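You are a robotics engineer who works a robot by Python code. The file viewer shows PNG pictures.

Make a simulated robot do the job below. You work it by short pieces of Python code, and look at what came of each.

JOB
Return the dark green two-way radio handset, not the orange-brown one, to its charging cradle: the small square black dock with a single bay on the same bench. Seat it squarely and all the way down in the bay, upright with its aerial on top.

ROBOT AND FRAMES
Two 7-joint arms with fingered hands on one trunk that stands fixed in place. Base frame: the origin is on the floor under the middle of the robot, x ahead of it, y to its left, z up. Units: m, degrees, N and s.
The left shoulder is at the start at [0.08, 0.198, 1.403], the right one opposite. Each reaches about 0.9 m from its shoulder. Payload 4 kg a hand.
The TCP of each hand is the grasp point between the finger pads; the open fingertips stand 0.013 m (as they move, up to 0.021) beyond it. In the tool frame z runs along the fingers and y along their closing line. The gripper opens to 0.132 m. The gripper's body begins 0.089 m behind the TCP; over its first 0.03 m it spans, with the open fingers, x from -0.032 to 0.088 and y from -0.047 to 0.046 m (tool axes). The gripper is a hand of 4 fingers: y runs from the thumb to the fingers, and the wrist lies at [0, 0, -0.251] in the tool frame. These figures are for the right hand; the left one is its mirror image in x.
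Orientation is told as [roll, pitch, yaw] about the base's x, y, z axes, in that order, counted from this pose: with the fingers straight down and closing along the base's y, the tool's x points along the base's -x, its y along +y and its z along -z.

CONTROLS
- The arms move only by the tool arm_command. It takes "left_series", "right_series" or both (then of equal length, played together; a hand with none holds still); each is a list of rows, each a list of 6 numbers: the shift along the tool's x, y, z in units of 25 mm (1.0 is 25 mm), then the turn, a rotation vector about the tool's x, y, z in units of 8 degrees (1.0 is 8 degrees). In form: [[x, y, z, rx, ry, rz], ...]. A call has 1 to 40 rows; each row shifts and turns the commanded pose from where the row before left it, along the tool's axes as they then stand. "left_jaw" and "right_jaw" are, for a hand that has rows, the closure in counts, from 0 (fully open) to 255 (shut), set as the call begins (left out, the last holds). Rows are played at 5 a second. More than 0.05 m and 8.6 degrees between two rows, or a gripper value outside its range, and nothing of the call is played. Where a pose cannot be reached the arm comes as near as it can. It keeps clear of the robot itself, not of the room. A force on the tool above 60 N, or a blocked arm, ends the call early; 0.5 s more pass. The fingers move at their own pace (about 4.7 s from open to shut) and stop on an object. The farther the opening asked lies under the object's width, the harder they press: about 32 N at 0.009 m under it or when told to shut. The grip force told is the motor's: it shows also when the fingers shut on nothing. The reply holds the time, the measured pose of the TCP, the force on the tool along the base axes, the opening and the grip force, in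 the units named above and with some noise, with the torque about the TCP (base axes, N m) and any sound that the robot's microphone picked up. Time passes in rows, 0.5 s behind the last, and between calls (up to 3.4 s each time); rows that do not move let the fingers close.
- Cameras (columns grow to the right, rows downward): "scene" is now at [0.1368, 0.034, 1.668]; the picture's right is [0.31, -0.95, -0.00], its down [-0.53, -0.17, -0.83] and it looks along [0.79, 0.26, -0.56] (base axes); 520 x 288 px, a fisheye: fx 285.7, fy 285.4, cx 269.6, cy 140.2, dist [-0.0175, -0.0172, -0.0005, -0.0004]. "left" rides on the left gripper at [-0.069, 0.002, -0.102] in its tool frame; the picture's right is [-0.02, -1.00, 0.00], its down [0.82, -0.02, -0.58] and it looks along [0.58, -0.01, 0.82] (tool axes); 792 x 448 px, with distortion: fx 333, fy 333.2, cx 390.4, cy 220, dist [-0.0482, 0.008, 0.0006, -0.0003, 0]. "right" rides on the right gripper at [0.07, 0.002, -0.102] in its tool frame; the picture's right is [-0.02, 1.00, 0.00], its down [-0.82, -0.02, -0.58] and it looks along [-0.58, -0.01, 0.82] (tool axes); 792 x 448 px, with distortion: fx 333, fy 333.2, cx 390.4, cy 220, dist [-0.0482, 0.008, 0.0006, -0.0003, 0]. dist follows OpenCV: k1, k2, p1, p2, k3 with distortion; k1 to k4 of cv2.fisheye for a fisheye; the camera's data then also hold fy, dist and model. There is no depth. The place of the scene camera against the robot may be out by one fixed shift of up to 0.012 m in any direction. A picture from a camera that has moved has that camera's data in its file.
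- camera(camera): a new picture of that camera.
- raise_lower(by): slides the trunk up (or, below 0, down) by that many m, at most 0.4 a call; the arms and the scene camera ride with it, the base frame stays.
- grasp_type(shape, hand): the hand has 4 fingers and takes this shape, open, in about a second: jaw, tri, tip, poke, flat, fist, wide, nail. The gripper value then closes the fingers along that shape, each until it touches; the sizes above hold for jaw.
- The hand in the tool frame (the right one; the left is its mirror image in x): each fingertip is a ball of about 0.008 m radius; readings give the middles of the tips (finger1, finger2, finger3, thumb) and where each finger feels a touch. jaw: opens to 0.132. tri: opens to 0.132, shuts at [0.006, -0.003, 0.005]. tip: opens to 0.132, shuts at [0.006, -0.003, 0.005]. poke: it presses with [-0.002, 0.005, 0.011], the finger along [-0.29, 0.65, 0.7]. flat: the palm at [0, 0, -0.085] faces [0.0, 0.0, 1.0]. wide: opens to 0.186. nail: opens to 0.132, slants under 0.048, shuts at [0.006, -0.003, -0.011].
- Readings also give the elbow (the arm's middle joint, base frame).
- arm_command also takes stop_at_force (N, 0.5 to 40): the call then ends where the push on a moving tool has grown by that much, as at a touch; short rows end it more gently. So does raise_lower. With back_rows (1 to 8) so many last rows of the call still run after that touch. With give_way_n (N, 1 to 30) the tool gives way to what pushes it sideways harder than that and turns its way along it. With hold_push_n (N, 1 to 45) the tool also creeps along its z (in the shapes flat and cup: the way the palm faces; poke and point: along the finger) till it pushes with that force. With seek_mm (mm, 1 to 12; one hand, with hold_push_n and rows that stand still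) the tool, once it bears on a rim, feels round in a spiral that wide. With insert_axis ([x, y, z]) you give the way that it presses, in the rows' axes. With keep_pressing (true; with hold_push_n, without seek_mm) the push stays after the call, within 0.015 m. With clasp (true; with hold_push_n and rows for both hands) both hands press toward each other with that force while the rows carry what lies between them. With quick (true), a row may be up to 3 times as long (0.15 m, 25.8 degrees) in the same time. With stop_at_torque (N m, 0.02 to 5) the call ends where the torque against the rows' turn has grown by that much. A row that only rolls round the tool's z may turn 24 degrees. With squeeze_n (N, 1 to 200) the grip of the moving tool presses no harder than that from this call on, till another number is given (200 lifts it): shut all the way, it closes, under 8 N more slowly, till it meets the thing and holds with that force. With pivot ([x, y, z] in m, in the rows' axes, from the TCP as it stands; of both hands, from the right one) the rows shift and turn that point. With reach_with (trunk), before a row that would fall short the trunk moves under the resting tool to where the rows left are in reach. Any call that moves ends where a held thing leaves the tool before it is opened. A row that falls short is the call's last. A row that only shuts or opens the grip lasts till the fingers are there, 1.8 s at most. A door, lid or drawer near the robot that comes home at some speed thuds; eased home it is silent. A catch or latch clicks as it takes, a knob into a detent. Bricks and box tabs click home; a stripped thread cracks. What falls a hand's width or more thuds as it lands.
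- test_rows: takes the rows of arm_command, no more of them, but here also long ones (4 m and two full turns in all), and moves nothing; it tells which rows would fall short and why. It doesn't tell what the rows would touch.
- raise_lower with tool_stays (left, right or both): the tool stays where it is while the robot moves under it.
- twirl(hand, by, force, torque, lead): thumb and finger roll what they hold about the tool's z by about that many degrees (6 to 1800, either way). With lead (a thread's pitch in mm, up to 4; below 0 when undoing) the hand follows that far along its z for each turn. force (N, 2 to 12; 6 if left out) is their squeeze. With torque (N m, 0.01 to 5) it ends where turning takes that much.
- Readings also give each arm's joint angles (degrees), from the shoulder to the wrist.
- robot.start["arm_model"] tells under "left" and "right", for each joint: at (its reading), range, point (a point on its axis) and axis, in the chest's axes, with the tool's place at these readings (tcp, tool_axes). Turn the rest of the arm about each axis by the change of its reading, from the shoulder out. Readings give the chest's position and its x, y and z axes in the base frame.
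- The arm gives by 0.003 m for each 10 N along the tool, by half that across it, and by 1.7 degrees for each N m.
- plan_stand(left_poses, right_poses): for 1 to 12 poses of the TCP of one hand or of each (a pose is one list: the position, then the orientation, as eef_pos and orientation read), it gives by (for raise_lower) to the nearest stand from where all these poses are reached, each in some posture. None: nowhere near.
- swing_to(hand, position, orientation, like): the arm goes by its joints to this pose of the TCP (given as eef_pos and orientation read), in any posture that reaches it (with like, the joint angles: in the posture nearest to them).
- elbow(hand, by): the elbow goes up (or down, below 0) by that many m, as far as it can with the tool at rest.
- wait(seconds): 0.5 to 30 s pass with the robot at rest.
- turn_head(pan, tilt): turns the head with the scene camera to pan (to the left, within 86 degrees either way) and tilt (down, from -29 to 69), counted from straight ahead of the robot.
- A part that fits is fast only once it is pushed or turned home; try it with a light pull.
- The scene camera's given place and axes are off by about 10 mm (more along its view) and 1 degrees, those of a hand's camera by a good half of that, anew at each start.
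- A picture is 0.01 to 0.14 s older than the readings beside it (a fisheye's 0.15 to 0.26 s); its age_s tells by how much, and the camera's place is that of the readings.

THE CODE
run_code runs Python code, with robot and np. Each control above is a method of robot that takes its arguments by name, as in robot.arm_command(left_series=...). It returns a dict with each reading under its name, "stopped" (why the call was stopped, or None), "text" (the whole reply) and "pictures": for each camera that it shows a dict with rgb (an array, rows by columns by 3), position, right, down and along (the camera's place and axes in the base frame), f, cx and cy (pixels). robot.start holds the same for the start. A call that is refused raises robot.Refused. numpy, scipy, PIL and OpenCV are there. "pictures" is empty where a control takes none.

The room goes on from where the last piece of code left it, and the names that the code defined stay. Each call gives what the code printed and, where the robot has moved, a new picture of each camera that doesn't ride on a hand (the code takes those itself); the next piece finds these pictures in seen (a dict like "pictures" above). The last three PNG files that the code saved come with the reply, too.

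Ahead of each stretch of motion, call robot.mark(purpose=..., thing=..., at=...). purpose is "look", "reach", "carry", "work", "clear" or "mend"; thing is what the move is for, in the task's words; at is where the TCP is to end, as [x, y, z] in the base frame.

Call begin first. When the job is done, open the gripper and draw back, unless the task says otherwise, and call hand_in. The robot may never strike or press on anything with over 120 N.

Request:
begin()

```text
The code runs in /workdir/runs/start0.
clock: 0.0
left_eef_pos: [0.3128, 0.0534, 1.0572]
left_orientation: [0.0, 0.0, 0.1]
left_wrist_force: [0.9, 0.0, -0.2]
left_torque: [-0.03, -0.02, -0.03]
left_gripper_width: 0.1317
left_gripper_force: 0.0
left_shape: jaw
left_fingertips: [[-0.0185, 0.0744, 0.0046], [0.0186, 0.0741, 0.0053], [0.0179, -0.0745, 0.0048], [-0.0178, -0.0744, 0.0047]]
left_joint angles: [-31.8, -58.4, 95.1, 80.7, 108.2, 161.3, -130.0]
left_elbow: [0.0683, 0.2056, 1.2036]
right_eef_pos: [0.3263, -0.2095, 1.0595]
right_orientation: [-0.1, 0.0, -0.2]
right_wrist_force: [-0.1, 0.4, -0.3]
right_torque: [-0.02, -0.03, -0.02]
right_gripper_width: 0.1318
right_gripper_force: 0.1
right_shape: jaw
right_fingertips: [[0.0173, 0.0737, 0.0052], [-0.0184, 0.0741, 0.0049], [-0.0175, -0.0742, 0.0055], [0.0184, -0.0742, 0.005]]
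right_joint angles: [2.9, -64.1, 92.3, 89.9, 105.8, 163.9, 13.0]
right_elbow: [0.0394, -0.196, 1.197]
trunk travel left (down, up): [-0.812, 0.028]
chest position: [0.0009, 0.001, 1.4018]
chest axes: [[1.0, -0.0004, -0.0006], [0.0004, 1.0, 0.0002], [0.0006, -0.0002, 1.0]]
head pan, tilt: [17.9, 33.8]
at 0 s; pictures: scene
```

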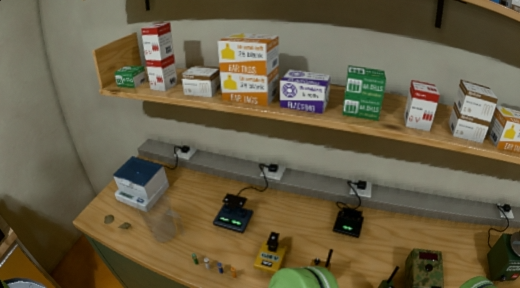

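```python
import numpy as np, cv2
from PIL import Image
print(robot.start.keys())
print(robot.start['arm_model'])
def save(p,name,scale=1):
    im=Image.fromarray(p['rgb'])
    if scale!=1: im=im.resize((int(im.width*scale),int(im.height*scale)),Image.LANCZOS)
    im.save(name)
for c in ['scene','left','right']:
    r=robot.camera(camera=c)
    p=r['pictures'][c]
    print({k:v for k,v in p.items() if k!='rgb'})
    save(p,c+'.png',3 if c=='scene' else 1.5)
```

```text
dict_keys(['stopped', 'text', 'clock', 'left_eef_pos', 'left_orientation', 'left_wrist_force', 'left_torque', 'left_gripper_width', 'left_gripper_force', 'left_shape', 'left_fingertips', 'left_joint angles', 'left_elbow', 'right_eef_pos', 'right_orientation', 'right_wrist_force', 'right_torque', 'right_gripper_width', 'right_gripper_force', 'right_shape', 'right_fingertips', 'right_joint angles', 'right_elbow', 'trunk travel left (down, up)', 'chest position', 'chest axes', 'head pan, tilt', 'pictures', 'arm_model'])
{'left': {'at': [-31.79, -58.4, 95.11, 80.71, 108.23, 161.3, -130.0], 'range': [[-107.0, 107.0], [-66.0, 124.0], [-26.0, 95.0], [2.0, 147.0], [-164.0, 164.0], [-164.0, 164.0], [-172.0, 172.0]], 'point': [[0.0791, 0.1978, 0.1002], [0.0792, 0.1978, 0.0002], [-0.0423, 0.2731, -0.0879], [0.0676, 0.205, -0.2009], [0.1554, 0.1506, -0.1879], [0.3118, 0.0536, -0.0922], [0.3119, 0.0535, -0.1622]], 'axis': [[-0.0006, 0.0002, 1.0], [-0.5268, -0.85, -0.0002], [-0.5268, -0.85, -0.0002], [-0.5268, -0.85, -0.0002], [-0.7541, 0.4675, -0.4612], [-0.5569, 0.6639, 0.4991], [-0.001, 0.0007, 1.0]], 'slides': [False, False, False, False, False, False, False], 'tcp': [0.3121, 0.0534, -0.3435], 'tool_axes': [[-1.0, 0.0002, -0.001], [0.0002, 1.0, -0.0007], [0.001, -0.0007, -1.0]]}, 'right': {'at': [2.85, -64.12, 92.31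, 89.87, 105.84, 163.86, 13.01], 'range': [[-107.0, 107.0], [-66.0, 124.0], [-26.0, 95.0], [2.0, 147.0], [-164.0, 164.0], [-164.0, 164.0], [-172.0, 172.0]], 'point': [[0.0791, -0.1973, 0.1003], [0.0792, -0.1973, 0.0002], [-0.0717, -0.1898, -0.0732], [0.0394, -0.1953, -0.2041], [0.1423, -0.2005, -0.1899], [0.3251, -0.2096, -0.0922], [0.3252, -0.2096, -0.1622]], 'axis': [[0.0006, -0.0002, -1.0], [-0.0497, -0.9988, 0.0001], [-0.0497, -0.9988, 0.0001], [-0.0497, -0.9988, 0.0001], [0.8811, -0.0438, 0.4709], [0.8443, 0.1945, -0.4994], [0.0009, 0.0, -1.0]], 'slides': [False, False, False, False, False, False, False], 'tcp': [0.3254, -0.2096, -0.3435], 'tool_axes': [[-1.0, 0.0006, -0.0009], [0.0006, 1.0, 0.0], [0.0009, 0.0, -1.0]]}}
{'position': array([0.1368, 0.034 , 1.668 ]), 'right': array([ 3.076e-01, -9.515e-01, -3.000e-04]), 'down': array([-0.5299, -0.171 , -0.8306]), 'along': array([ 0.7903,  0.2557, -0.5568]), 'f': 285.7, 'cx': 269.6, 'cy': 140.2, 'fy': 285.4, 'dist': array([-0.0175, -0.0172, -0.0005, -0.0004]), 'model': 'fisheye', 'age_s': 0.225}
{'position': array([0.3829, 0.0545, 1.1598]), 'right': array([ 2.520e-02, -9.997e-01,  3.000e-04]), 'down': array([-0.8156, -0.0204,  0.5782]), 'along': array([-0.578 , -0.0148, -0.8158]), 'f': 333.0, 'cx': 390.4, 'cy': 220.0, 'fy': 333.2, 'dist': array([-0.0482,  0.008 ,  0.0006, -0.0003,  0.    ]), 'model': 'radial', 'age_s': 0.023}
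{'position': array([ 0.258 , -0.2071,  1.1601]), 'right': array([ 2.600e-02,  9.997e-01, -2.000e-04]), 'down': array([ 0.8161, -0.0211,  0.5775]), 'along': array([ 0.5773, -0.0151, -0.8164]), 'f': 333.0, 'cx': 390.4, 'cy': 220.0, 'fy': 333.2, 'dist': array([-0.0482,  0.008 ,  0.0006, -0.0003,  0.    ]), 'model': 'radial', 'age_s': 0.055}
at 0 s; pictures: scene.png, left.png, right.png
```

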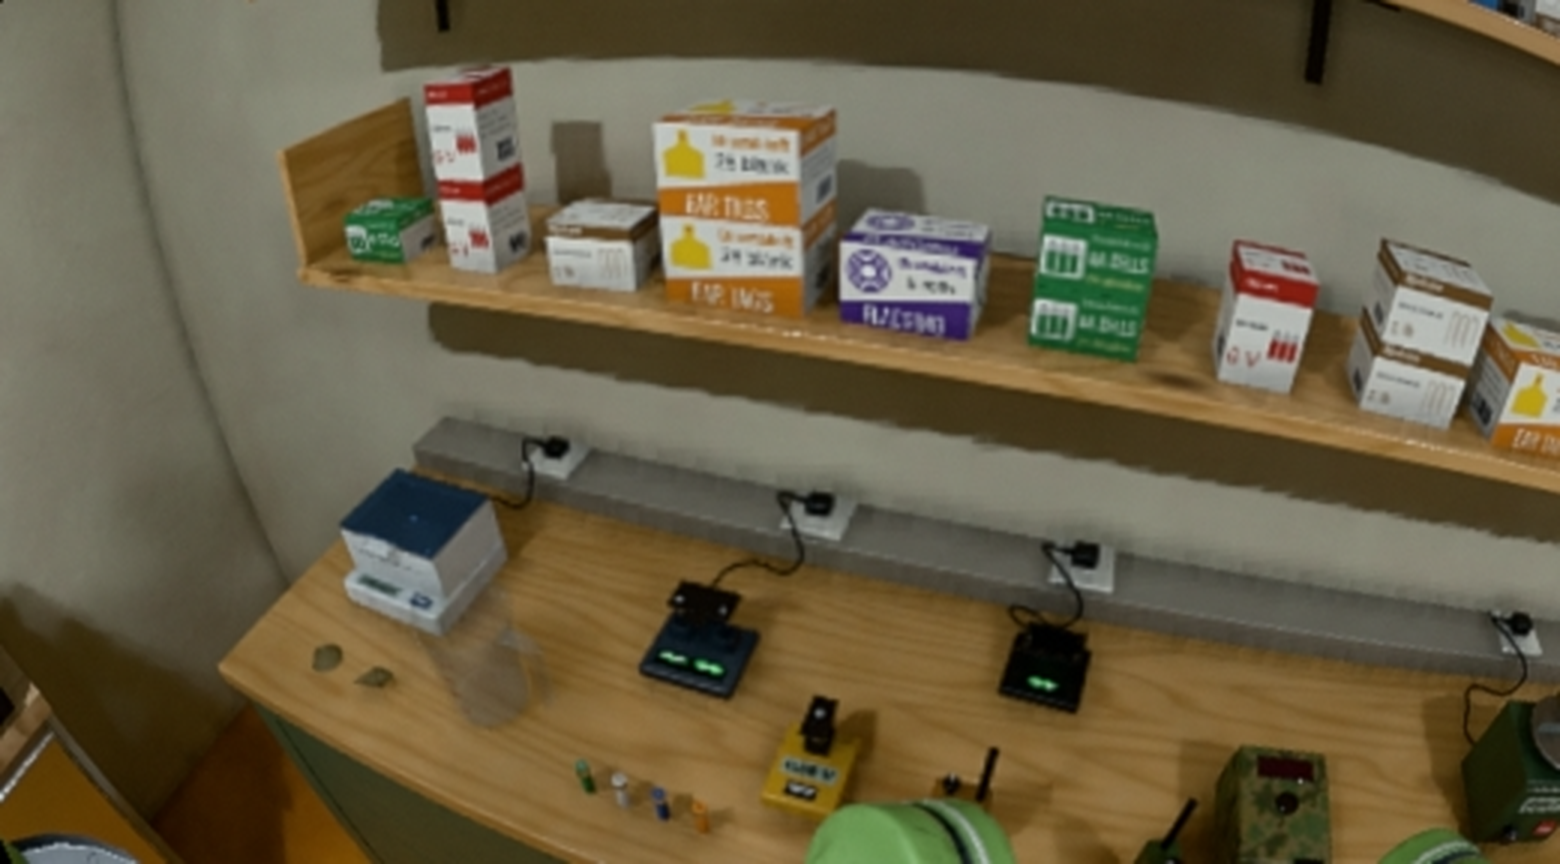

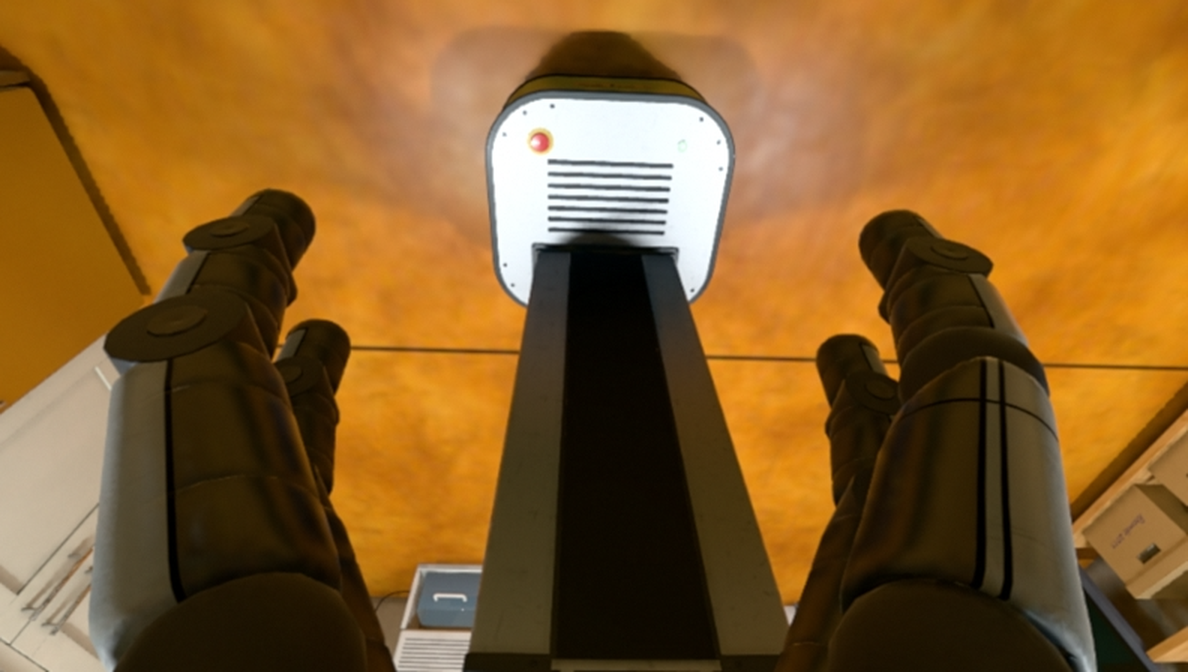

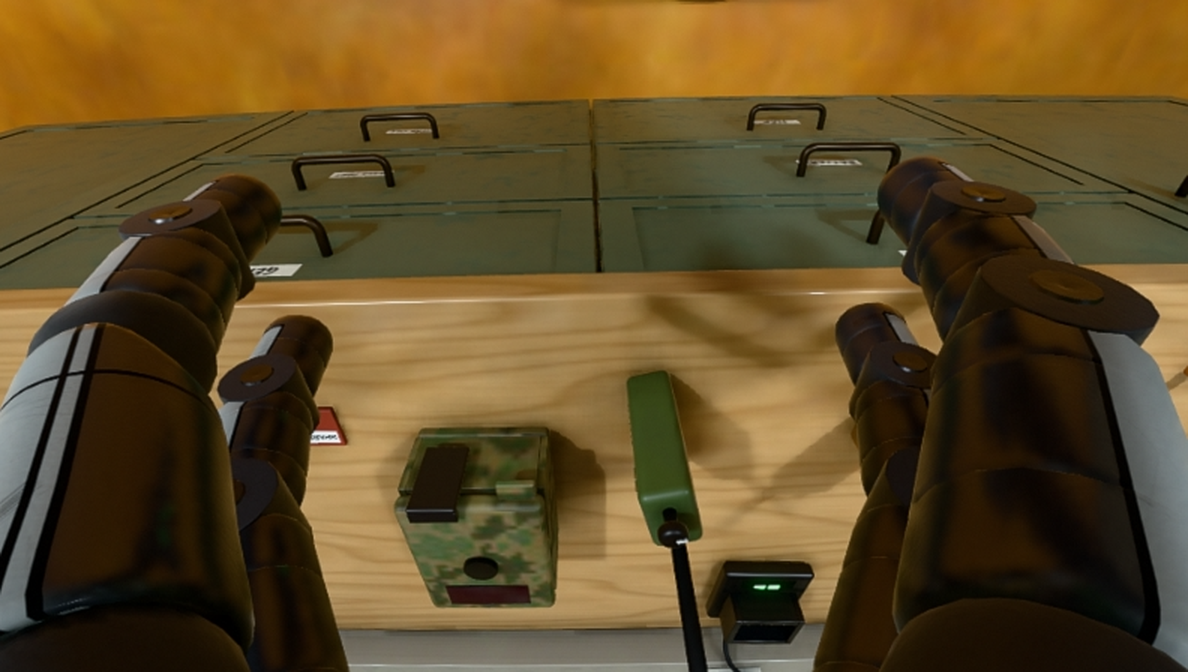

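```python
P0={c:robot.camera(camera=c)['pictures'][c] for c in ['scene','right']}
Image.fromarray(P0['right']['rgb'][::-1,::-1]).resize((1584,896),Image.LANCZOS).save('right.png')
robot.mark(purpose="look",thing="dark green radio handset and its charging cradle",at=[0.326,-0.21,1.06])
r=robot.turn_head(pan=-10,tilt=52)
print(r['text'])
P1=robot.camera(camera='scene')['pictures']['scene']
print({k:v for k,v in P1.items() if k!='rgb'})
save(P1,'scene.png',3)
```

```text
clock: 1.3
left_eef_pos: [0.3125, 0.0531, 1.0569]
left_orientation: [0.0, 0.0, 0.1]
left_wrist_force: [0.2, 0.2, 0.2]
left_torque: [-0.03, -0.01, -0.01]
left_gripper_width: 0.1317
left_gripper_force: 0.0
left_shape: jaw
left_fingertips: [[-0.0185, 0.0744, 0.0046], [0.0186, 0.0741, 0.0053], [0.0179, -0.0745, 0.0048], [-0.0178, -0.0744, 0.0047]]
left_joint angles: [-31.9, -58.3, 95.1, 80.7, 108.2, 161.3, -129.9]
left_elbow: [0.0681, 0.2068, 1.2021]
right_eef_pos: [0.3257, -0.2092, 1.0579]
right_orientation: [-0.1, 0.0, -0.2]
right_wrist_force: [0.0, 0.1, -0.6]
right_torque: [0.01, 0.0, -0.04]
right_gripper_width: 0.1318
right_gripper_force: 0.1
right_shape: jaw
right_fingertips: [[0.0173, 0.0737, 0.0052], [-0.0184, 0.0741, 0.0049], [-0.0175, -0.0742, 0.0055], [0.0184, -0.0742, 0.005]]
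right_joint angles: [2.8, -64.2, 92.4, 89.8, 105.8, 164.0, 13.0]
right_elbow: [0.0403, -0.1961, 1.1986]
trunk travel left (down, up): [-0.812, 0.028]
chest position: [0.001, 0.001, 1.4018]
chest axes: [[1.0, 0.0, -0.0006], [0.0, 1.0, 0.0001], [0.0006, -0.0001, 1.0]]
head pan, tilt: [-10.0, 52.0]
{'position': array([ 0.1214, -0.0161,  1.6355]), 'right': array([-0.1732, -0.9849,  0.    ]), 'down': array([-0.7766,  0.1366, -0.615 ]), 'along': array([ 0.6057, -0.1065, -0.7885]), 'f': 285.7, 'cx': 269.6, 'cy': 140.2, 'fy': 285.4, 'dist': array([-0.0175, -0.0172, -0.0005, -0.0004]), 'model': 'fisheye', 'age_s': 0.224}
at 1 s; pictures: scene, right.png, scene.png
```

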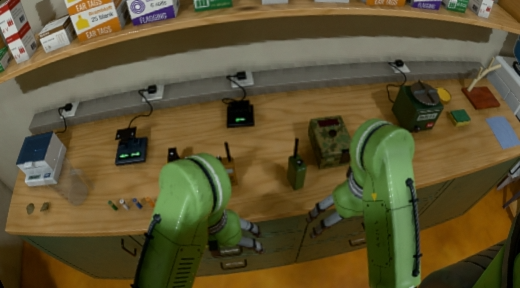

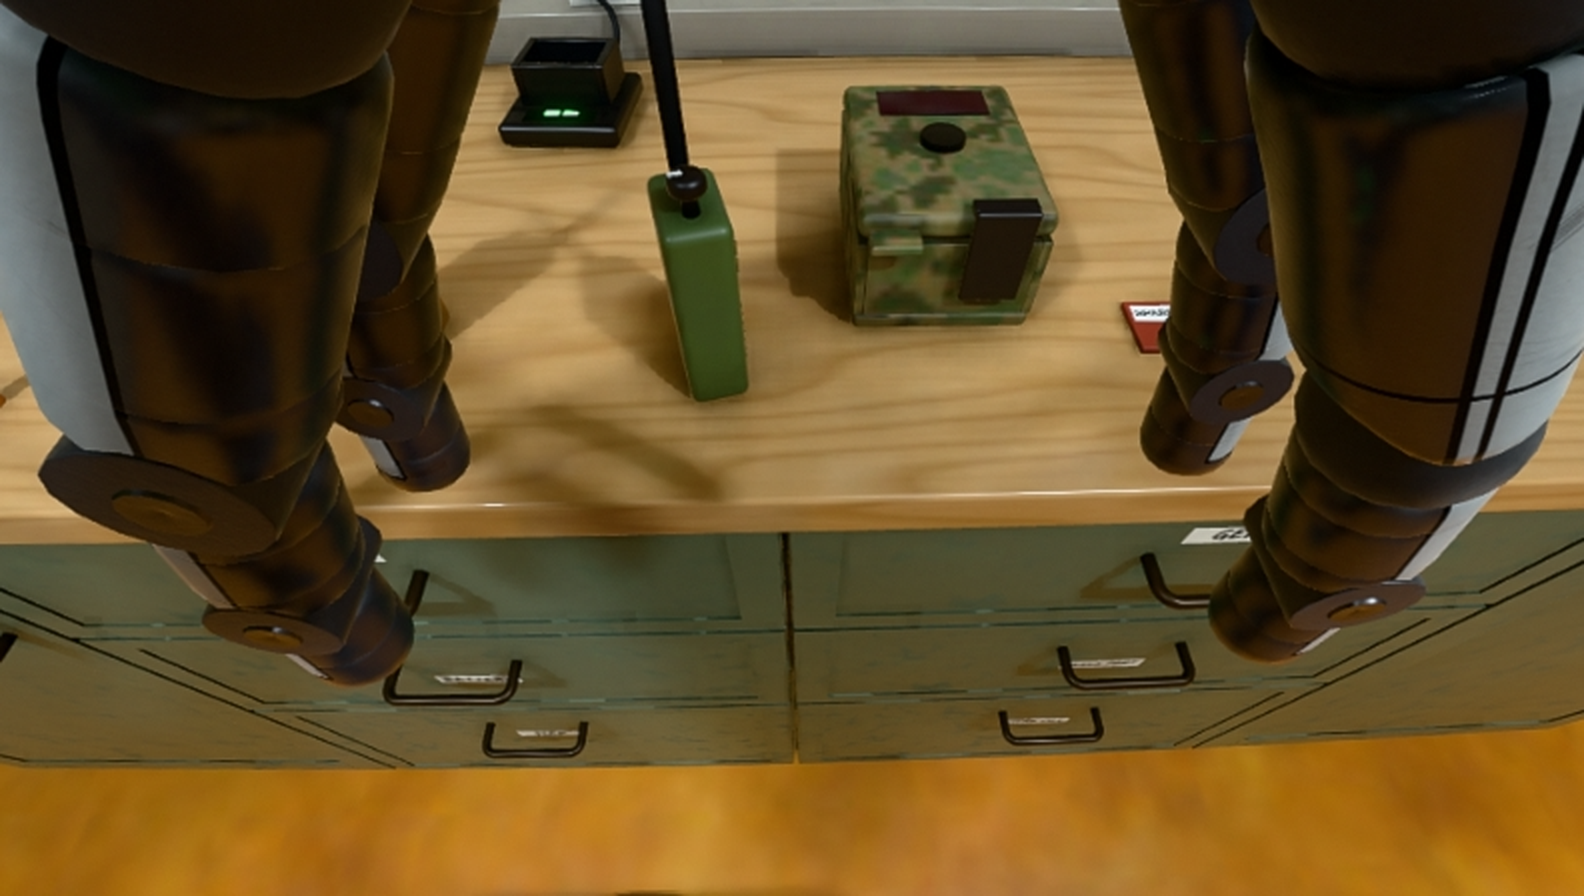

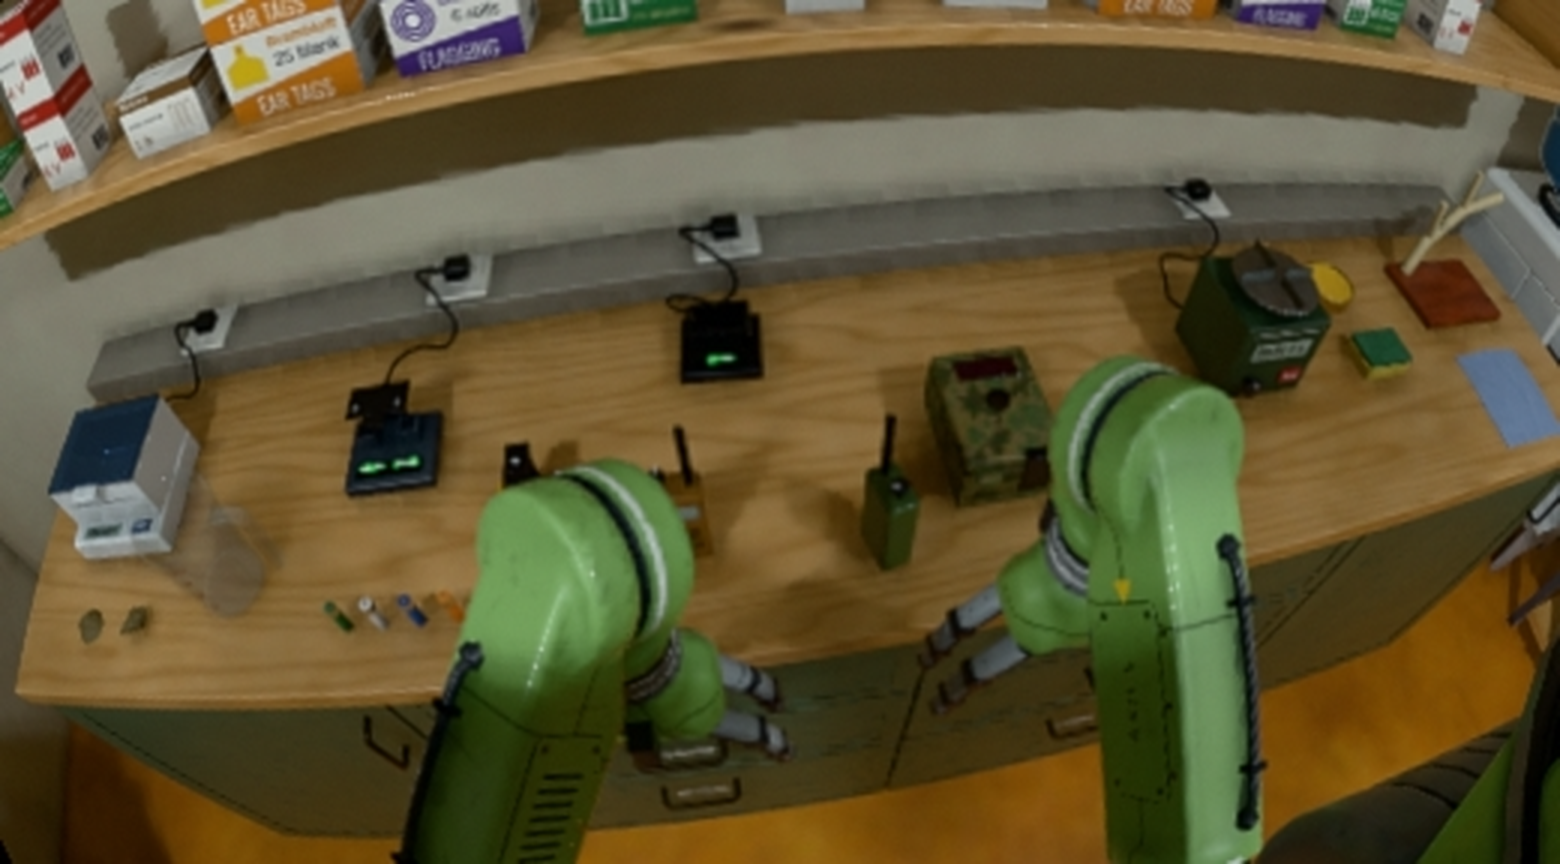

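```python
def grab(c,n=6):
    ps=[robot.camera(camera=c)['pictures'][c] for _ in range(n)]
    p=dict(ps[-1]); p['rgb']=np.clip(np.mean([q['rgb'].astype(float) for q in ps],0)+.5,0,255).astype(np.uint8)
    for k in ['position','right','down','along']:
        p[k]=np.mean([q[k] for q in ps],0)
    return p
def Kof(p): return np.array([[p['f'],0,p['cx']],[0,p['fy'],p['cy']],[0,0,1.]])
def Rof(p):
    R=np.stack([p['right'],p['down'],p['along']],1); u,s,vt=np.linalg.svd(R); return u@vt
def ray(p,uv):
    pt=np.array(uv,float).reshape(1,1,2)
    if p['model']=='fisheye': n=cv2.fisheye.undistortPoints(pt,Kof(p),np.array(p['dist'],float).reshape(4,1))
    else: n=cv2.undistortPoints(pt,Kof(p),np.array(p['dist'],float))
    d=Rof(p)@np.array([n[0,0,0],n[0,0,1],1.]); return d/np.linalg.norm(d)
def proj(p,X):
    X=np.atleast_2d(np.array(X,float)); c=(X-p['position'])@Rof(p)
    if p['model']=='fisheye': uv,_=cv2.fisheye.projectPoints(c.reshape(-1,1,3),np.zeros(3),np.zeros(3),Kof(p),np.array(p['dist'],float).reshape(4,1))
    else: uv,_=cv2.projectPoints(c.reshape(-1,1,3),np.zeros(3),np.zeros(3),Kof(p),np.array(p['dist'],float))
    return uv.reshape(-1,2)
def onz(p,uv,z):
    d=ray(p,uv); return p['position']+d*(z-p['position'][2])/d[2]
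def tri(obs):
    A=np.zeros((3,3));b=np.zeros(3)
    for p,uv in obs:
        d=ray(p,uv);M=np.eye(3)-np.outer(d,d);A+=M;b+=M@p['position']
    X=np.linalg.solve(A,b)
    return X,[np.round(proj(p,X)[0]-np.array(uv),1) for p,uv in obs]
def crop(p,x0,y0,x1,y1,s,name,gamma=1.0,flip=False,pts=None,lines=None,step=10):
    a=p['rgb'][y0:y1,x0:x1].astype(np.float32)/255
    a=cv2.resize(a,None,fx=s,fy=s,interpolation=cv2.INTER_CUBIC).clip(0,1)**gamma
    a=np.ascontiguousarray((a*255).astype(np.uint8))
    H,W=a.shape[:2]
    if flip: a=np.ascontiguousarray(a[::-1,::-1])
    def T(u,v):
        x=(u-x0+.5)*s-.5;y=(v-y0+.5)*s-.5
        if flip: x=W-1-x;y=H-1-y
        return int(round(x)),int(round(y))
    for u in range((x0//step+1)*step,x1,step):
        x,_=T(u,y0);cv2.line(a,(x,0),(x,8),(255,255,0),1);cv2.putText(a,str(u),(x-12,20),0,.38,(255,255,0),1)
    for v in range((y0//step+1)*step,y1,step):
        _,y=T(x0,v);cv2.line(a,(0,y),(8,y),(255,255,0),1);cv2.putText(a,str(v),(10,y+4),0,.38,(255,255,0),1)
    if pts is not None:
        for u,v in pts: cv2.circle(a,T(u,v),2,(255,0,0),-1)
    if lines is not None:
        for q0,q1 in lines: cv2.line(a,T(*q0),T(*q1),(0,255,255),1,cv2.LINE_AA)
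    Image.fromarray(a).save(name)
S1=grab('scene',10);R0=grab('right',8)
crop(S1,215,85,325,200,9,'a.png',gamma=0.7)
crop(R0,395,235,555,448,5,'b.png',gamma=0.7,flip=True)
crop(S1,220,90,265,135,20,'c.png',gamma=0.45,step=5)
```

```text
at 1 s; pictures: a.png, b.png, c.png
```

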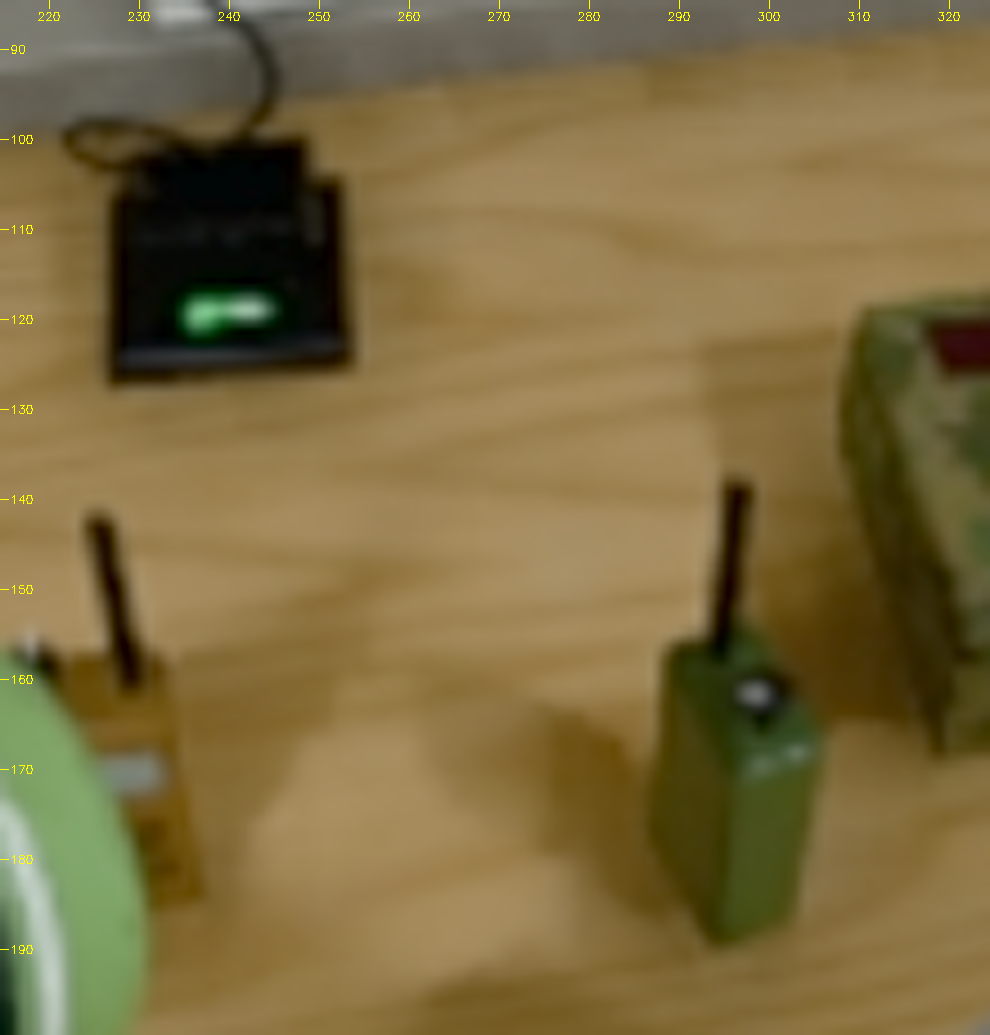

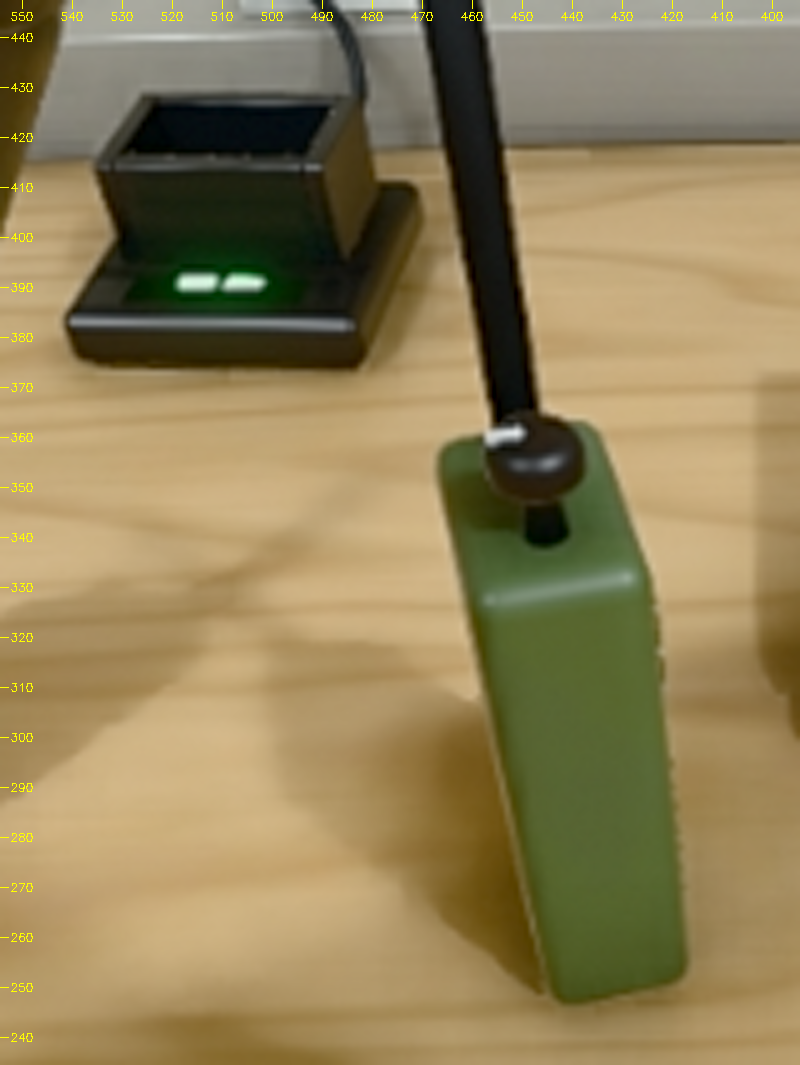

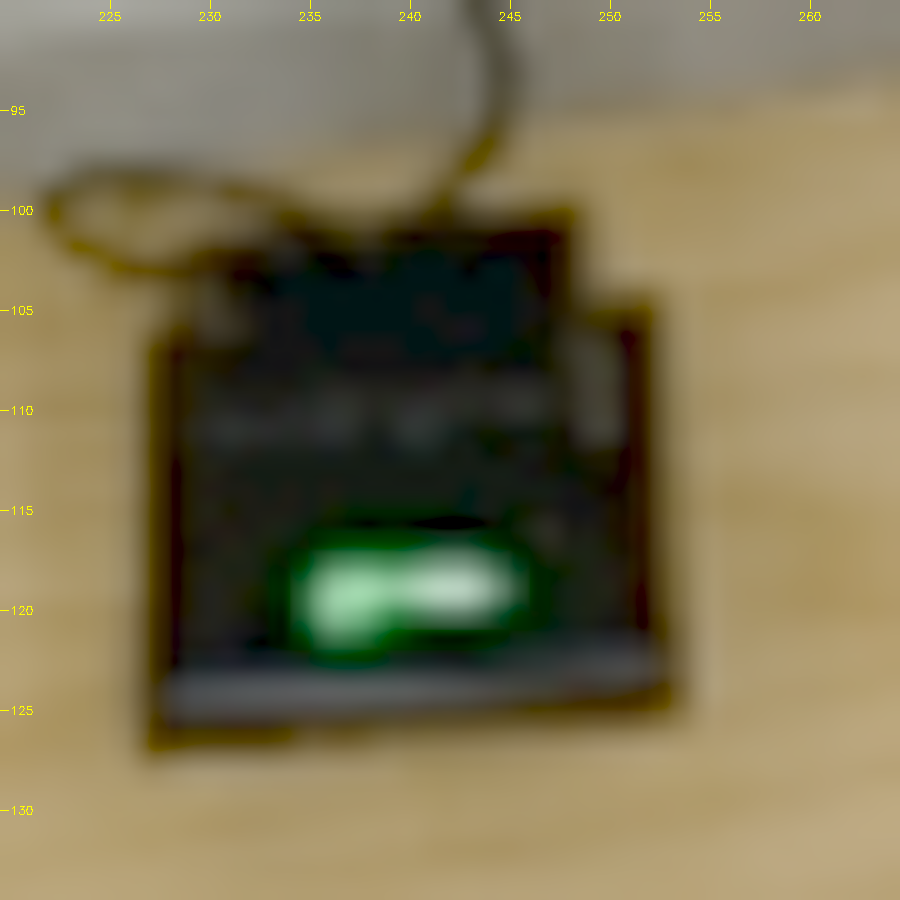

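```python
pairs={
'dock base FL bottom':((226.7,127.2),(539,374.5)),
'dock base FR bottom':((253.8,125.3),(482,374)),
'led mid':((239.6,119.3),(510.3,391)),
'bay back R top':((248.4,100.0),(483,428)),
'bay front R top':((248,109.8),(490,413.5)),
'bay front L top':((229,111.2),(535.5,414)),
'radio bottom nearL':((294.3,189.8),(443,246.5)),
'radio bottom nearR':((302.8,186.5),(416.5,252)),
'radio top nearL':((298,170),(458.5,326.5)),
'radio top nearR':((305.3,167.3),(425.5,331.5)),
'knob top':((299.6,161.8),(447.5,359)),
}
for k,(a,b) in pairs.items():
    X,e=tri([(S1,a),(R0,b)]);print(k,X.round(4),e)
crop(S1,300,105,370,180,12,'a.png',gamma=0.8)
crop(R0,250,270,390,420,6,'b.png',gamma=0.8,flip=True)
crop(R0,465,368,548,436,14,'c.png',gamma=0.5,flip=True,step=5)
```

```text
dock base FL bottom [0.7921 0.0241 0.8661] [array([-0.8,  1.2]), array([-2. ,  2.3])]
dock base FR bottom [ 0.7848 -0.0724  0.8659] [array([-0.9,  1. ]), array([-2.1,  2. ])]
led mid [ 0.8065 -0.0258  0.8841] [array([-0.7,  0.8]), array([-1.7,  1.7])]
bay back R top [ 0.8701 -0.0675  0.9133] [array([-0.6,  0.5]), array([-1.3,  1.1])]
bay front R top [ 0.8255 -0.061   0.9091] [array([-0.4,  0.4]), array([-0.9,  0.8])]
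bay front L top [0.8215 0.0082 0.916 ] [array([-0.9,  1.1]), array([-2.1,  2.2])]
radio bottom nearL [ 0.5027 -0.1563  0.8741] [array([-0.7,  1.3]), array([-2.3,  3.2])]
radio bottom nearR [ 0.512  -0.1855  0.8704] [array([-0.6,  1. ]), array([-2. ,  2.3])]
radio top nearL [ 0.5059 -0.1576  0.9803] [array([-1.4,  1.7]), array([-4.8,  4.9])]
radio top nearR [ 0.5176 -0.1835  0.9734] [array([-0.7,  0.7]), array([-2.4,  2. ])]
knob top [ 0.5225 -0.1663  0.9983] [array([-0.7,  0.7]), array([-2.4,  2.1])]
at 1 s; pictures: a.png, b.png, c.png
```

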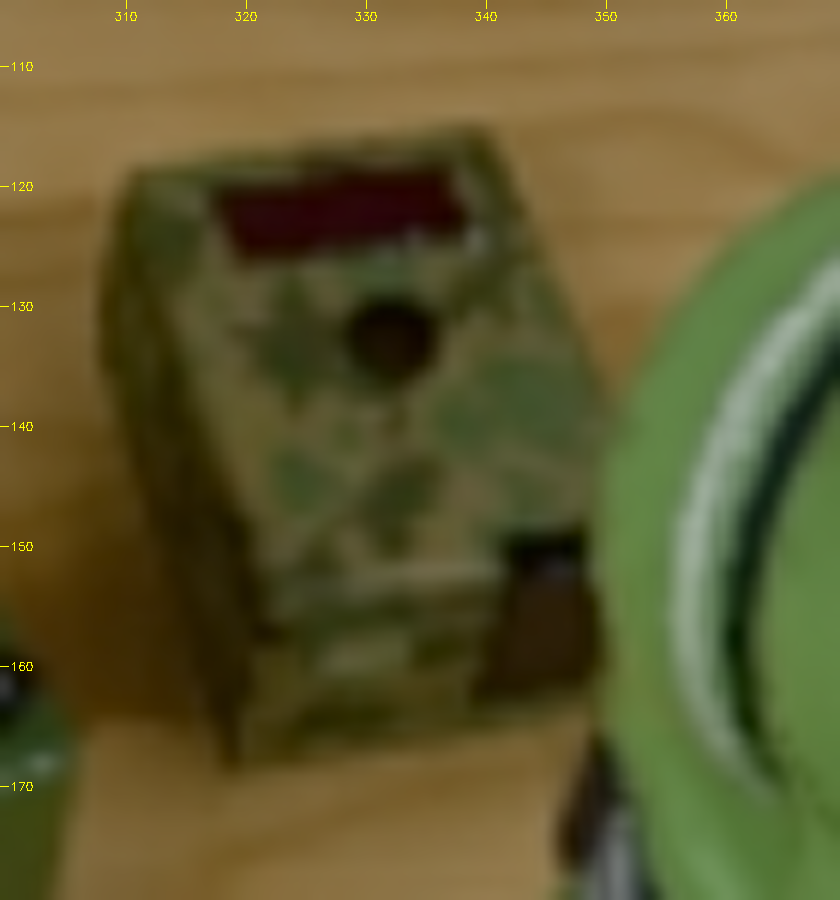

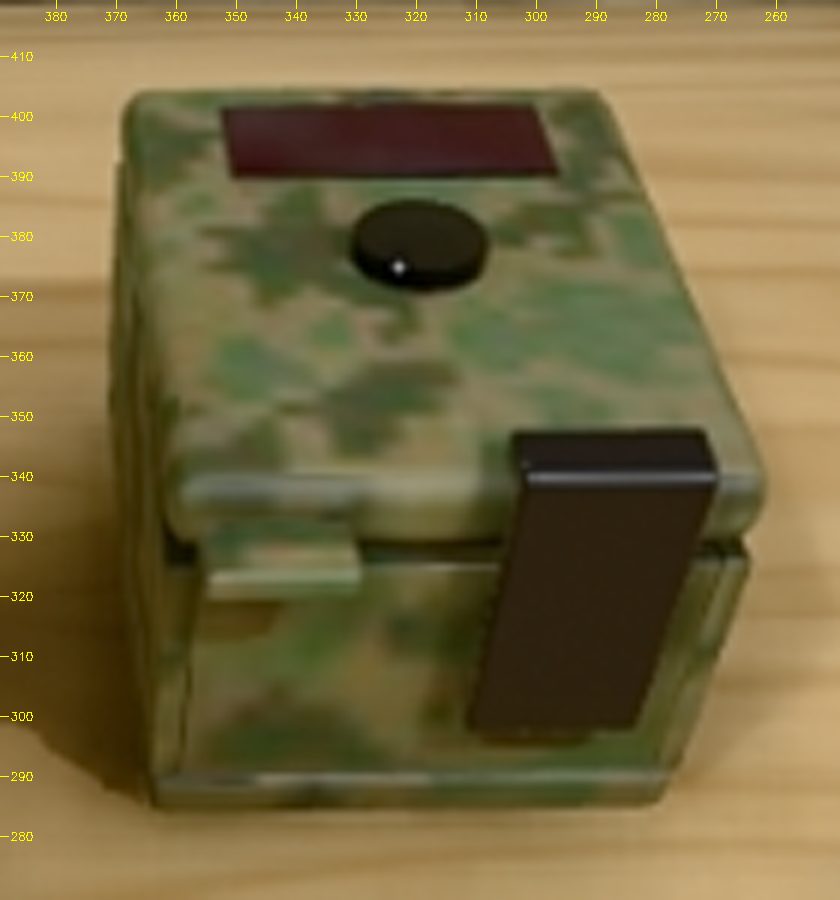

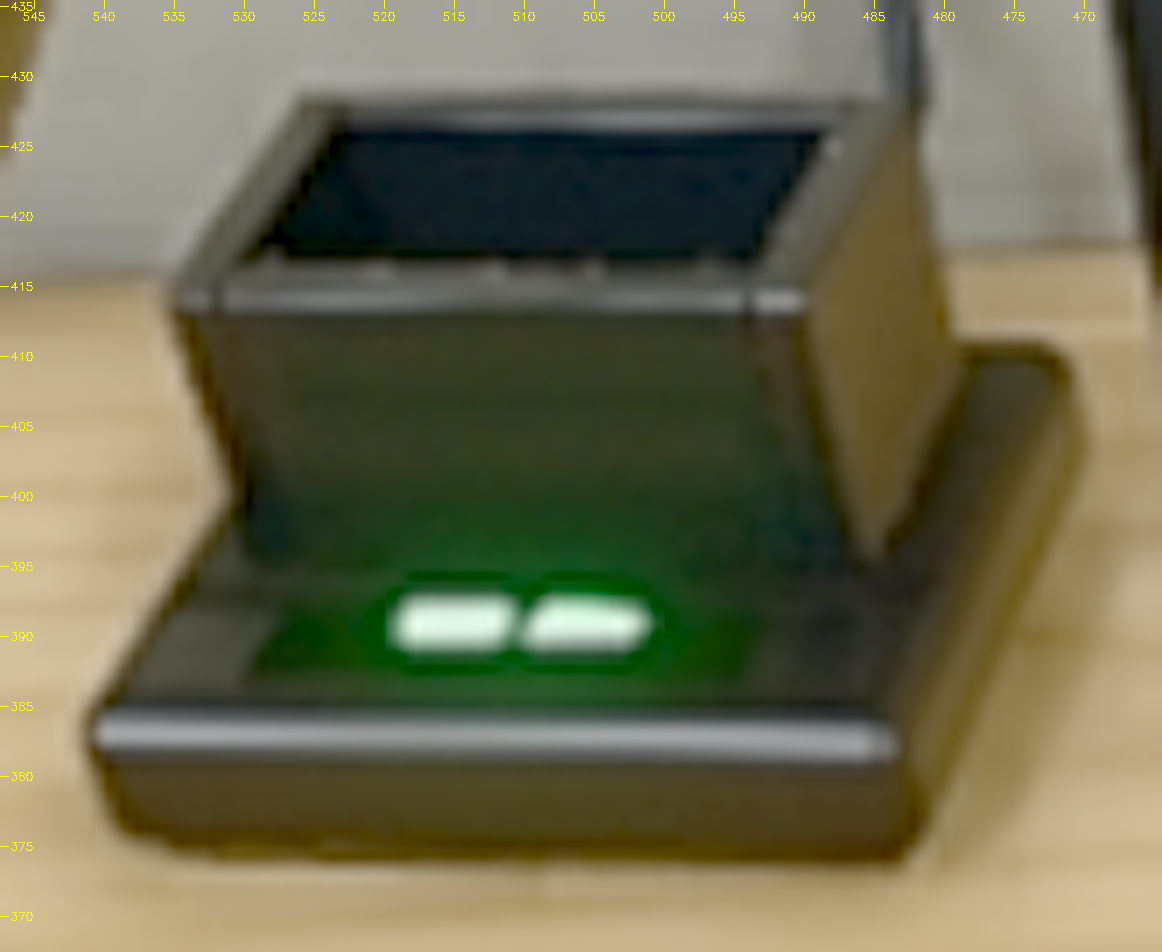

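```python
pairs2={
'red BL':((317,120),(352.8,401.2)),
'red BR':((336.8,118.2),(300.5,402)),
'red FR':((339,124),(296,390)),
'red FL':((319.3,126.5),(351,389.8)),
'lens':((332.2,132.5),(319.3,379.5)),
'box FL bottom':((318.3,168.8),(364,284.5)),
'latch top BL':((341.7,149.3),(304,347.3)),
'latch bottom L':((338.8,163.2),(311.5,297.7)),
'lid FL':((321,154.5),(360,338)),
}
for k,(a,b) in pairs2.items():
    X,e=tri([(S1,a),(R0,b)]);print(k,X.round(4),e)
# bench edge
for uv in [(1000/3,622/3),(800/3,650/3),(400/3,690/3)]: print('edge',onz(S1,uv,0.87).round(3))
for uv in [(900/3,270/3),(600/3,305/3)]: print('back',onz(S1,uv,0.87).round(3))
# aerial tip ray
d=ray(S1,(296.6,138.5)); 
for x in [0.545,0.55,0.555,0.56]: print('tip',(S1['position']+d*(x-S1['position'][0])/d[0]).round(3))
print('aerial base',onz(S1,(294.7,157.5),0.978))
S0=P0['scene']
print('flagging box BL',tri([(S0,(841/3,321/3)),(S1,(401/3,75/3))]))
print('flagging box BR',tri([(S0,(968/3,339/3)),(S1,(526/3,52/3))]))
print('green box BR',tri([(S0,(1135/3,359/3)),(S1,(696/3,20/3))]))
print('led',tri([(S0,(1042/3,684/3)),(S1,(720/3,359/3))]))
from scipy.spatial.transform import Rotation as Ro
from scipy.optimize import least_squares
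AM=robot.start['arm_model']['right']
def fk(q,chest=np.array([0.001,0.001,1.4018])):
    R=np.eye(3);t=np.zeros(3);pts=[]
    for i in range(7):
        p=np.array(AM['point'][i]);a=np.array(AM['axis'][i]);a=a/np.linalg.norm(a)
        pts.append(R@p+t+chest)
        Ri=Ro.from_rotvec(a*np.radians(q[i]-AM['at'][i])).as_matrix()
        t=t+R@(p-Ri@p);R=R@Ri
    return R@np.array(AM['tcp'])+t+chest,R@np.array(AM['tool_axes']).T,np.array(pts)
RB=np.diag([-1.,1,-1])
def R_of(o): return Ro.from_euler('xyz',o,degrees=True).as_matrix()@RB
def o_of(R): return Ro.from_matrix(R@RB).as_euler('xyz',degrees=True)
def Rg(az,tilt):
    a,t=np.radians([az,tilt]);h=np.array([np.cos(a),np.sin(a),0]);u=np.array([0,0,1.])
    z=h*np.cos(t)-u*np.sin(t);x=h*np.sin(t)+u*np.cos(t)
    return np.stack([x,np.cross(z,x),z],1)
for tilt in [20,25,30,35,40,45]:
    a=[0.535,-0.16,0.95]+list(o_of(Rg(110,tilt)));a2=[0.535,-0.16,1.03]+list(o_of(Rg(110,tilt)))
    b=[0.845,-0.03,0.96]+list(o_of(Rg(-3,tilt)));b2=[0.845,-0.03,1.03]+list(o_of(Rg(-3,tilt)))
    print(tilt,[robot.plan_stand(right_poses=x)['text'] for x in ([a],[a,a2],[b,b2],[a,a2,b,b2])])
```

```text
red BL [ 0.7067 -0.2727  0.944 ] [array([-1.3,  0.6]), array([-3.3,  1.6])]
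red BR [ 0.7034 -0.3416  0.9456] [array([-1.2,  0.3]), array([-3.1,  1. ])]
red FR [ 0.6823 -0.344   0.94  ] [array([-1. ,  0.3]), array([-2.7,  0.8])]
red FL [ 0.679  -0.2725  0.9429] [array([-1.3,  0.7]), array([-3.5,  1.7])]
lens [ 0.6461 -0.3068  0.9461] [array([-1.1,  0.4]), array([-2.9,  1.1])]
box FL bottom [ 0.5708 -0.2514  0.8624] [array([-0.9,  0.7]), array([-2.3,  1.5])]
latch top BL [ 0.5749 -0.3132  0.9493] [array([-1.5,  0.5]), array([-4.5,  1.4])]
latch bottom L [ 0.5643 -0.3139  0.8883] [array([-1.2,  0.5]), array([-3.3,  1.2])]
lid FL [ 0.5754 -0.2508  0.9377] [array([-0.8,  0.5]), array([-2.2,  1.2])]
edge [ 0.428 -0.262  0.87 ]
edge [ 0.436 -0.063  0.87 ]
edge [0.442 0.345 0.87 ]
back [ 0.94  -0.284  0.87 ]
back [0.945 0.116 0.87 ]
tip [ 0.545 -0.159  1.076]
tip [ 0.55  -0.161  1.069]
tip [ 0.555 -0.163  1.063]
tip [ 0.56  -0.164  1.056]
aerial base [ 0.5537899  -0.16342613  0.978     ]
flagging box BL (array([0.73582696, 0.20038981, 1.34905542]), [array([-0.1,  0.1]), array([ 0. , -0.1])])
flagging box BR (array([0.75239505, 0.09856357, 1.34011492]), [array([-0.5,  0.6]), array([ 0.3, -0.7])])
green box BR (array([ 0.75503019, -0.03868942,  1.34575278]), [array([-0.6,  0.8]), array([ 0.5, -0.9])])
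led (array([ 0.7246028 , -0.02878457,  0.97656988]), [array([-0.2,  0.2]), array([ 0.1, -0.3])])
20 ['by: None', 'by: None', 'by: -0.3', 'by: None']
25 ['by: -0.1', 'by: None', 'by: -0.3', 'by: None']
30 ['by: -0.1', 'by: None', 'by: -0.3', 'by: None']
35 ['by: -0.1', 'by: None', 'by: -0.2', 'by: None']
40 ['by: -0.1', 'by: 0.0', 'by: -0.2', 'by: None']
45 ['by: -0.1', 'by: 0.0', 'by: None', 'by: None']
at 1 s; pictures: scene
```

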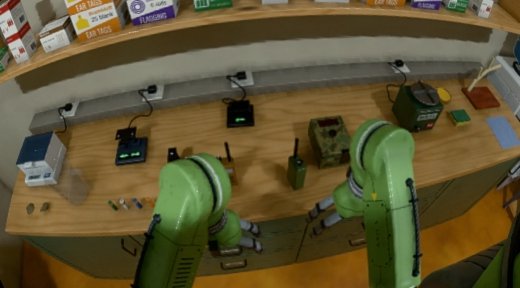

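```python
RNG=np.array(AM['range'])
def ik(p,R,q0,dz=0,w=1e-4):
    ch=np.array([0.001,0.001,1.4018+dz])
    def f(q):
        t,Rr,_=fk(q,ch)
        return np.r_[(t-p),0.2*Ro.from_matrix(R.T@Rr).as_rotvec(),w*np.radians(q-q0)*10]
    s=least_squares(f,np.clip(q0,RNG[:,0]+.1,RNG[:,1]-.1),bounds=(RNG[:,0],RNG[:,1]),max_nfev=60)
    return s.x,np.linalg.norm(s.fun[:6])
q0=np.array(AM['at'])
np.set_printoptions(suppress=True,linewidth=200)
from scipy.spatial.transform import Slerp
pS=np.array([0.3257,-0.2092,1.058]);RS=R_of([0,0,0])
for tilt in [25,30,35,40]:
  for dz in [0,-0.05,-0.1,-0.15]:
    q=q0.copy();pg=np.array([0.535,-0.16,0.95]);sl=Slerp([0,1],Ro.from_matrix([RS,Rg(108,tilt)]))
    for s in np.linspace(0,1,6)[1:]:
        q,e=ik(pS+(pg-pS)*s,sl(s).as_matrix(),q,dz*s)
    q2,e2=ik(pg+[0,0,0.03],Rg(108,tilt),q,dz)
    q3,e3=ik(pg-0.06*Rg(108,tilt)[:,2],Rg(108,tilt),q,dz)
    print(tilt,dz,q.round(0),round(e,4),round(e2,4),round(e3,4))
  for dz in [-0.1,-0.15,-0.2,-0.25]:
    qq=q.copy();pd=np.array([0.845,-0.03,0.96])
    for s in np.linspace(0,1,6)[1:]:
        qq,e=ik(pg+(pd-pg)*s,Rg(108-111*s,tilt),qq,dz)
    print('   dock',tilt,dz,qq.round(0),round(e,4))
```

```text
25 0 [ 19.  48. -12.  41. 164. 156.  82.] 0.0187 0.0033 0.0181
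25 -0.05 [ 19.  39.  14.  26. 164. 160.  81.] 0.0 0.0 0.0011
25 -0.1 [ 19.  32.  40.   9. 161. 164.  79.] 0.0 0.0032 0.0048
25 -0.15 [ 19.  27.  56.   2. 163. 164.  83.] 0.0101 0.0197 0.029
   dock 25 -0.1 [ -2.  55. -12.  75. 164. 103. 172.] 0.279
   dock 25 -0.15 [ -2.  58. -12.  76. 164. 106. 172.] 0.2703
   dock 25 -0.2 [ -2.  61. -12.  77. 164. 109. 172.] 0.2629
   dock 25 -0.25 [ -1.  65. -12.  77. 164. 111. 172.] 0.2569
30 0 [ 18.  47. -12.  45. 164. 153.  86.] 0.0101 0.0 0.0055
30 -0.05 [ 18.  32.  27.  23. 164. 156.  86.] 0.0 0.0 0.0
30 -0.1 [ 18.  27.  46.  11. 160. 161.  83.] 0.0 0.0 0.0049
30 -0.15 [ 18.  25.  60.   2. 159. 164.  84.] 0.0054 0.015 0.0256
   dock 30 -0.1 [ -2.  56. -12.  72. 164. 104. 172.] 0.2754
   dock 30 -0.15 [ -2.  59. -12.  73. 164. 108. 172.] 0.2669
   dock 30 -0.2 [ -1.  63. -12.  74. 164. 110. 172.] 0.26
   dock 30 -0.25 [-13.  66. -12.  93.  99. 164. 172.] 0.234
35 0 [ 17.  45. -11.  50. 164. 151.  90.] 0.0015 0.0 0.0
35 -0.05 [ 17.  27.  37.  21. 164. 152.  90.] 0.0 0.0 0.0
35 -0.1 [ 17.  23.  51.  14. 158. 160.  86.] 0.0 0.0 0.0021
35 -0.15 [ 17.  24.  64.   2. 155. 164.  84.] 0.0006 0.011 0.0221
   dock 35 -0.1 [ -2.  58. -12.  70. 164. 106. 172.] 0.2722
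   dock 35 -0.15 [ -1.  61. -12.  70. 164. 109. 172.] 0.2641
   dock 35 -0.2 [ -1.  64. -12.  71. 164. 112. 172.] 0.2575
   dock 35 -0.25 [-13.  67. -12.  90.  99. 164. 172.] 0.2266
40 0 [ 16.  30.  17.  38. 164. 147.  94.] 0.0 0.0 0.0
40 -0.05 [ 16.  22.  41.  26. 160. 153.  92.] 0.0 0.0 0.0
40 -0.1 [ 16.  20.  55.  18. 155. 160.  88.] 0.0 0.0 0.0
40 -0.15 [ 16.  21.  68.   5. 152. 164.  85.] 0.0 0.0069 0.0185
   dock 40 -0.1 [ -1.  59. -12.  67. 164. 107. 172.] 0.2695
   dock 40 -0.15 [ -1.  63. -12.  67. 164. 110. 172.] 0.2618
   dock 40 -0.2 [-12.  64. -12.  88. 100. 164. 172.] 0.2351
   dock 40 -0.25 [-13.  68. -12.  88.  98. 164. 172.] 0.2199
at 1 s; pictures: none, as the robot has not moved
```

```python
rng=np.random.default_rng(0)
Rz180=np.diag([-1.,-1,1])
def allik(p,R,dz,n=25):
    out=[]
    for _ in range(n):
        qi=rng.uniform(RNG[:,0],RNG[:,1]); qi[0]=0;qi[1]=30;qi[2]=30;qi[3]=30
        q,e=ik(p,R,qi,dz,w=1e-5)
        if e<1e-3 and not any(np.abs(q-o)[4:].max()<25 for o in out): out.append(q)
    return out
pg=np.array([0.535,-0.16,0.95]);pd=np.array([0.845,-0.03,0.96])
for tilt in [35]:
  for nm,F in [('top',np.eye(3)),('under',Rz180)]:
    print(nm,'pick');[print('  ',q.round(0)) for q in allik(pg,Rg(108,tilt)@F,-0.06)]
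    print(nm,'mid');[print('  ',q.round(0)) for q in allik(np.array([0.65,-0.11,1.02]),Rg(55,tilt)@F,-0.15)]
    print(nm,'dock');[print('  ',q.round(0)) for q in allik(pd,Rg(-3,tilt)@F,-0.22)]
```

```text
top pick
   [ 17.  27.  29.  33. 155. 164.  84.]
   [  17.   28.   49.    2.  102. -143.   25.]
   [  17.   27.   29.   33.  124. -164.   52.]
top mid
   [  10.    1.   68.   49.   82. -106.   70.]
top dock
   [-18.  41.  42.  20.  -5. -61. 132.]
   [-18.  41.  46.  13. 142.  58. -78.]
under pick
   [  17.   28.   49.    2.  102. -143. -155.]
under mid
   [  10.   -2.   76.   40. -164.  103.    1.]
   [  10.    7.   51.   64.   84. -112. -103.]
under dock
   [-18.  51.   6.  56. 141.  72.  92.]
   [-18.  43.  51.   3.  -9. -53. -47.]
at 1 s; pictures: none, as the robot has not moved
```

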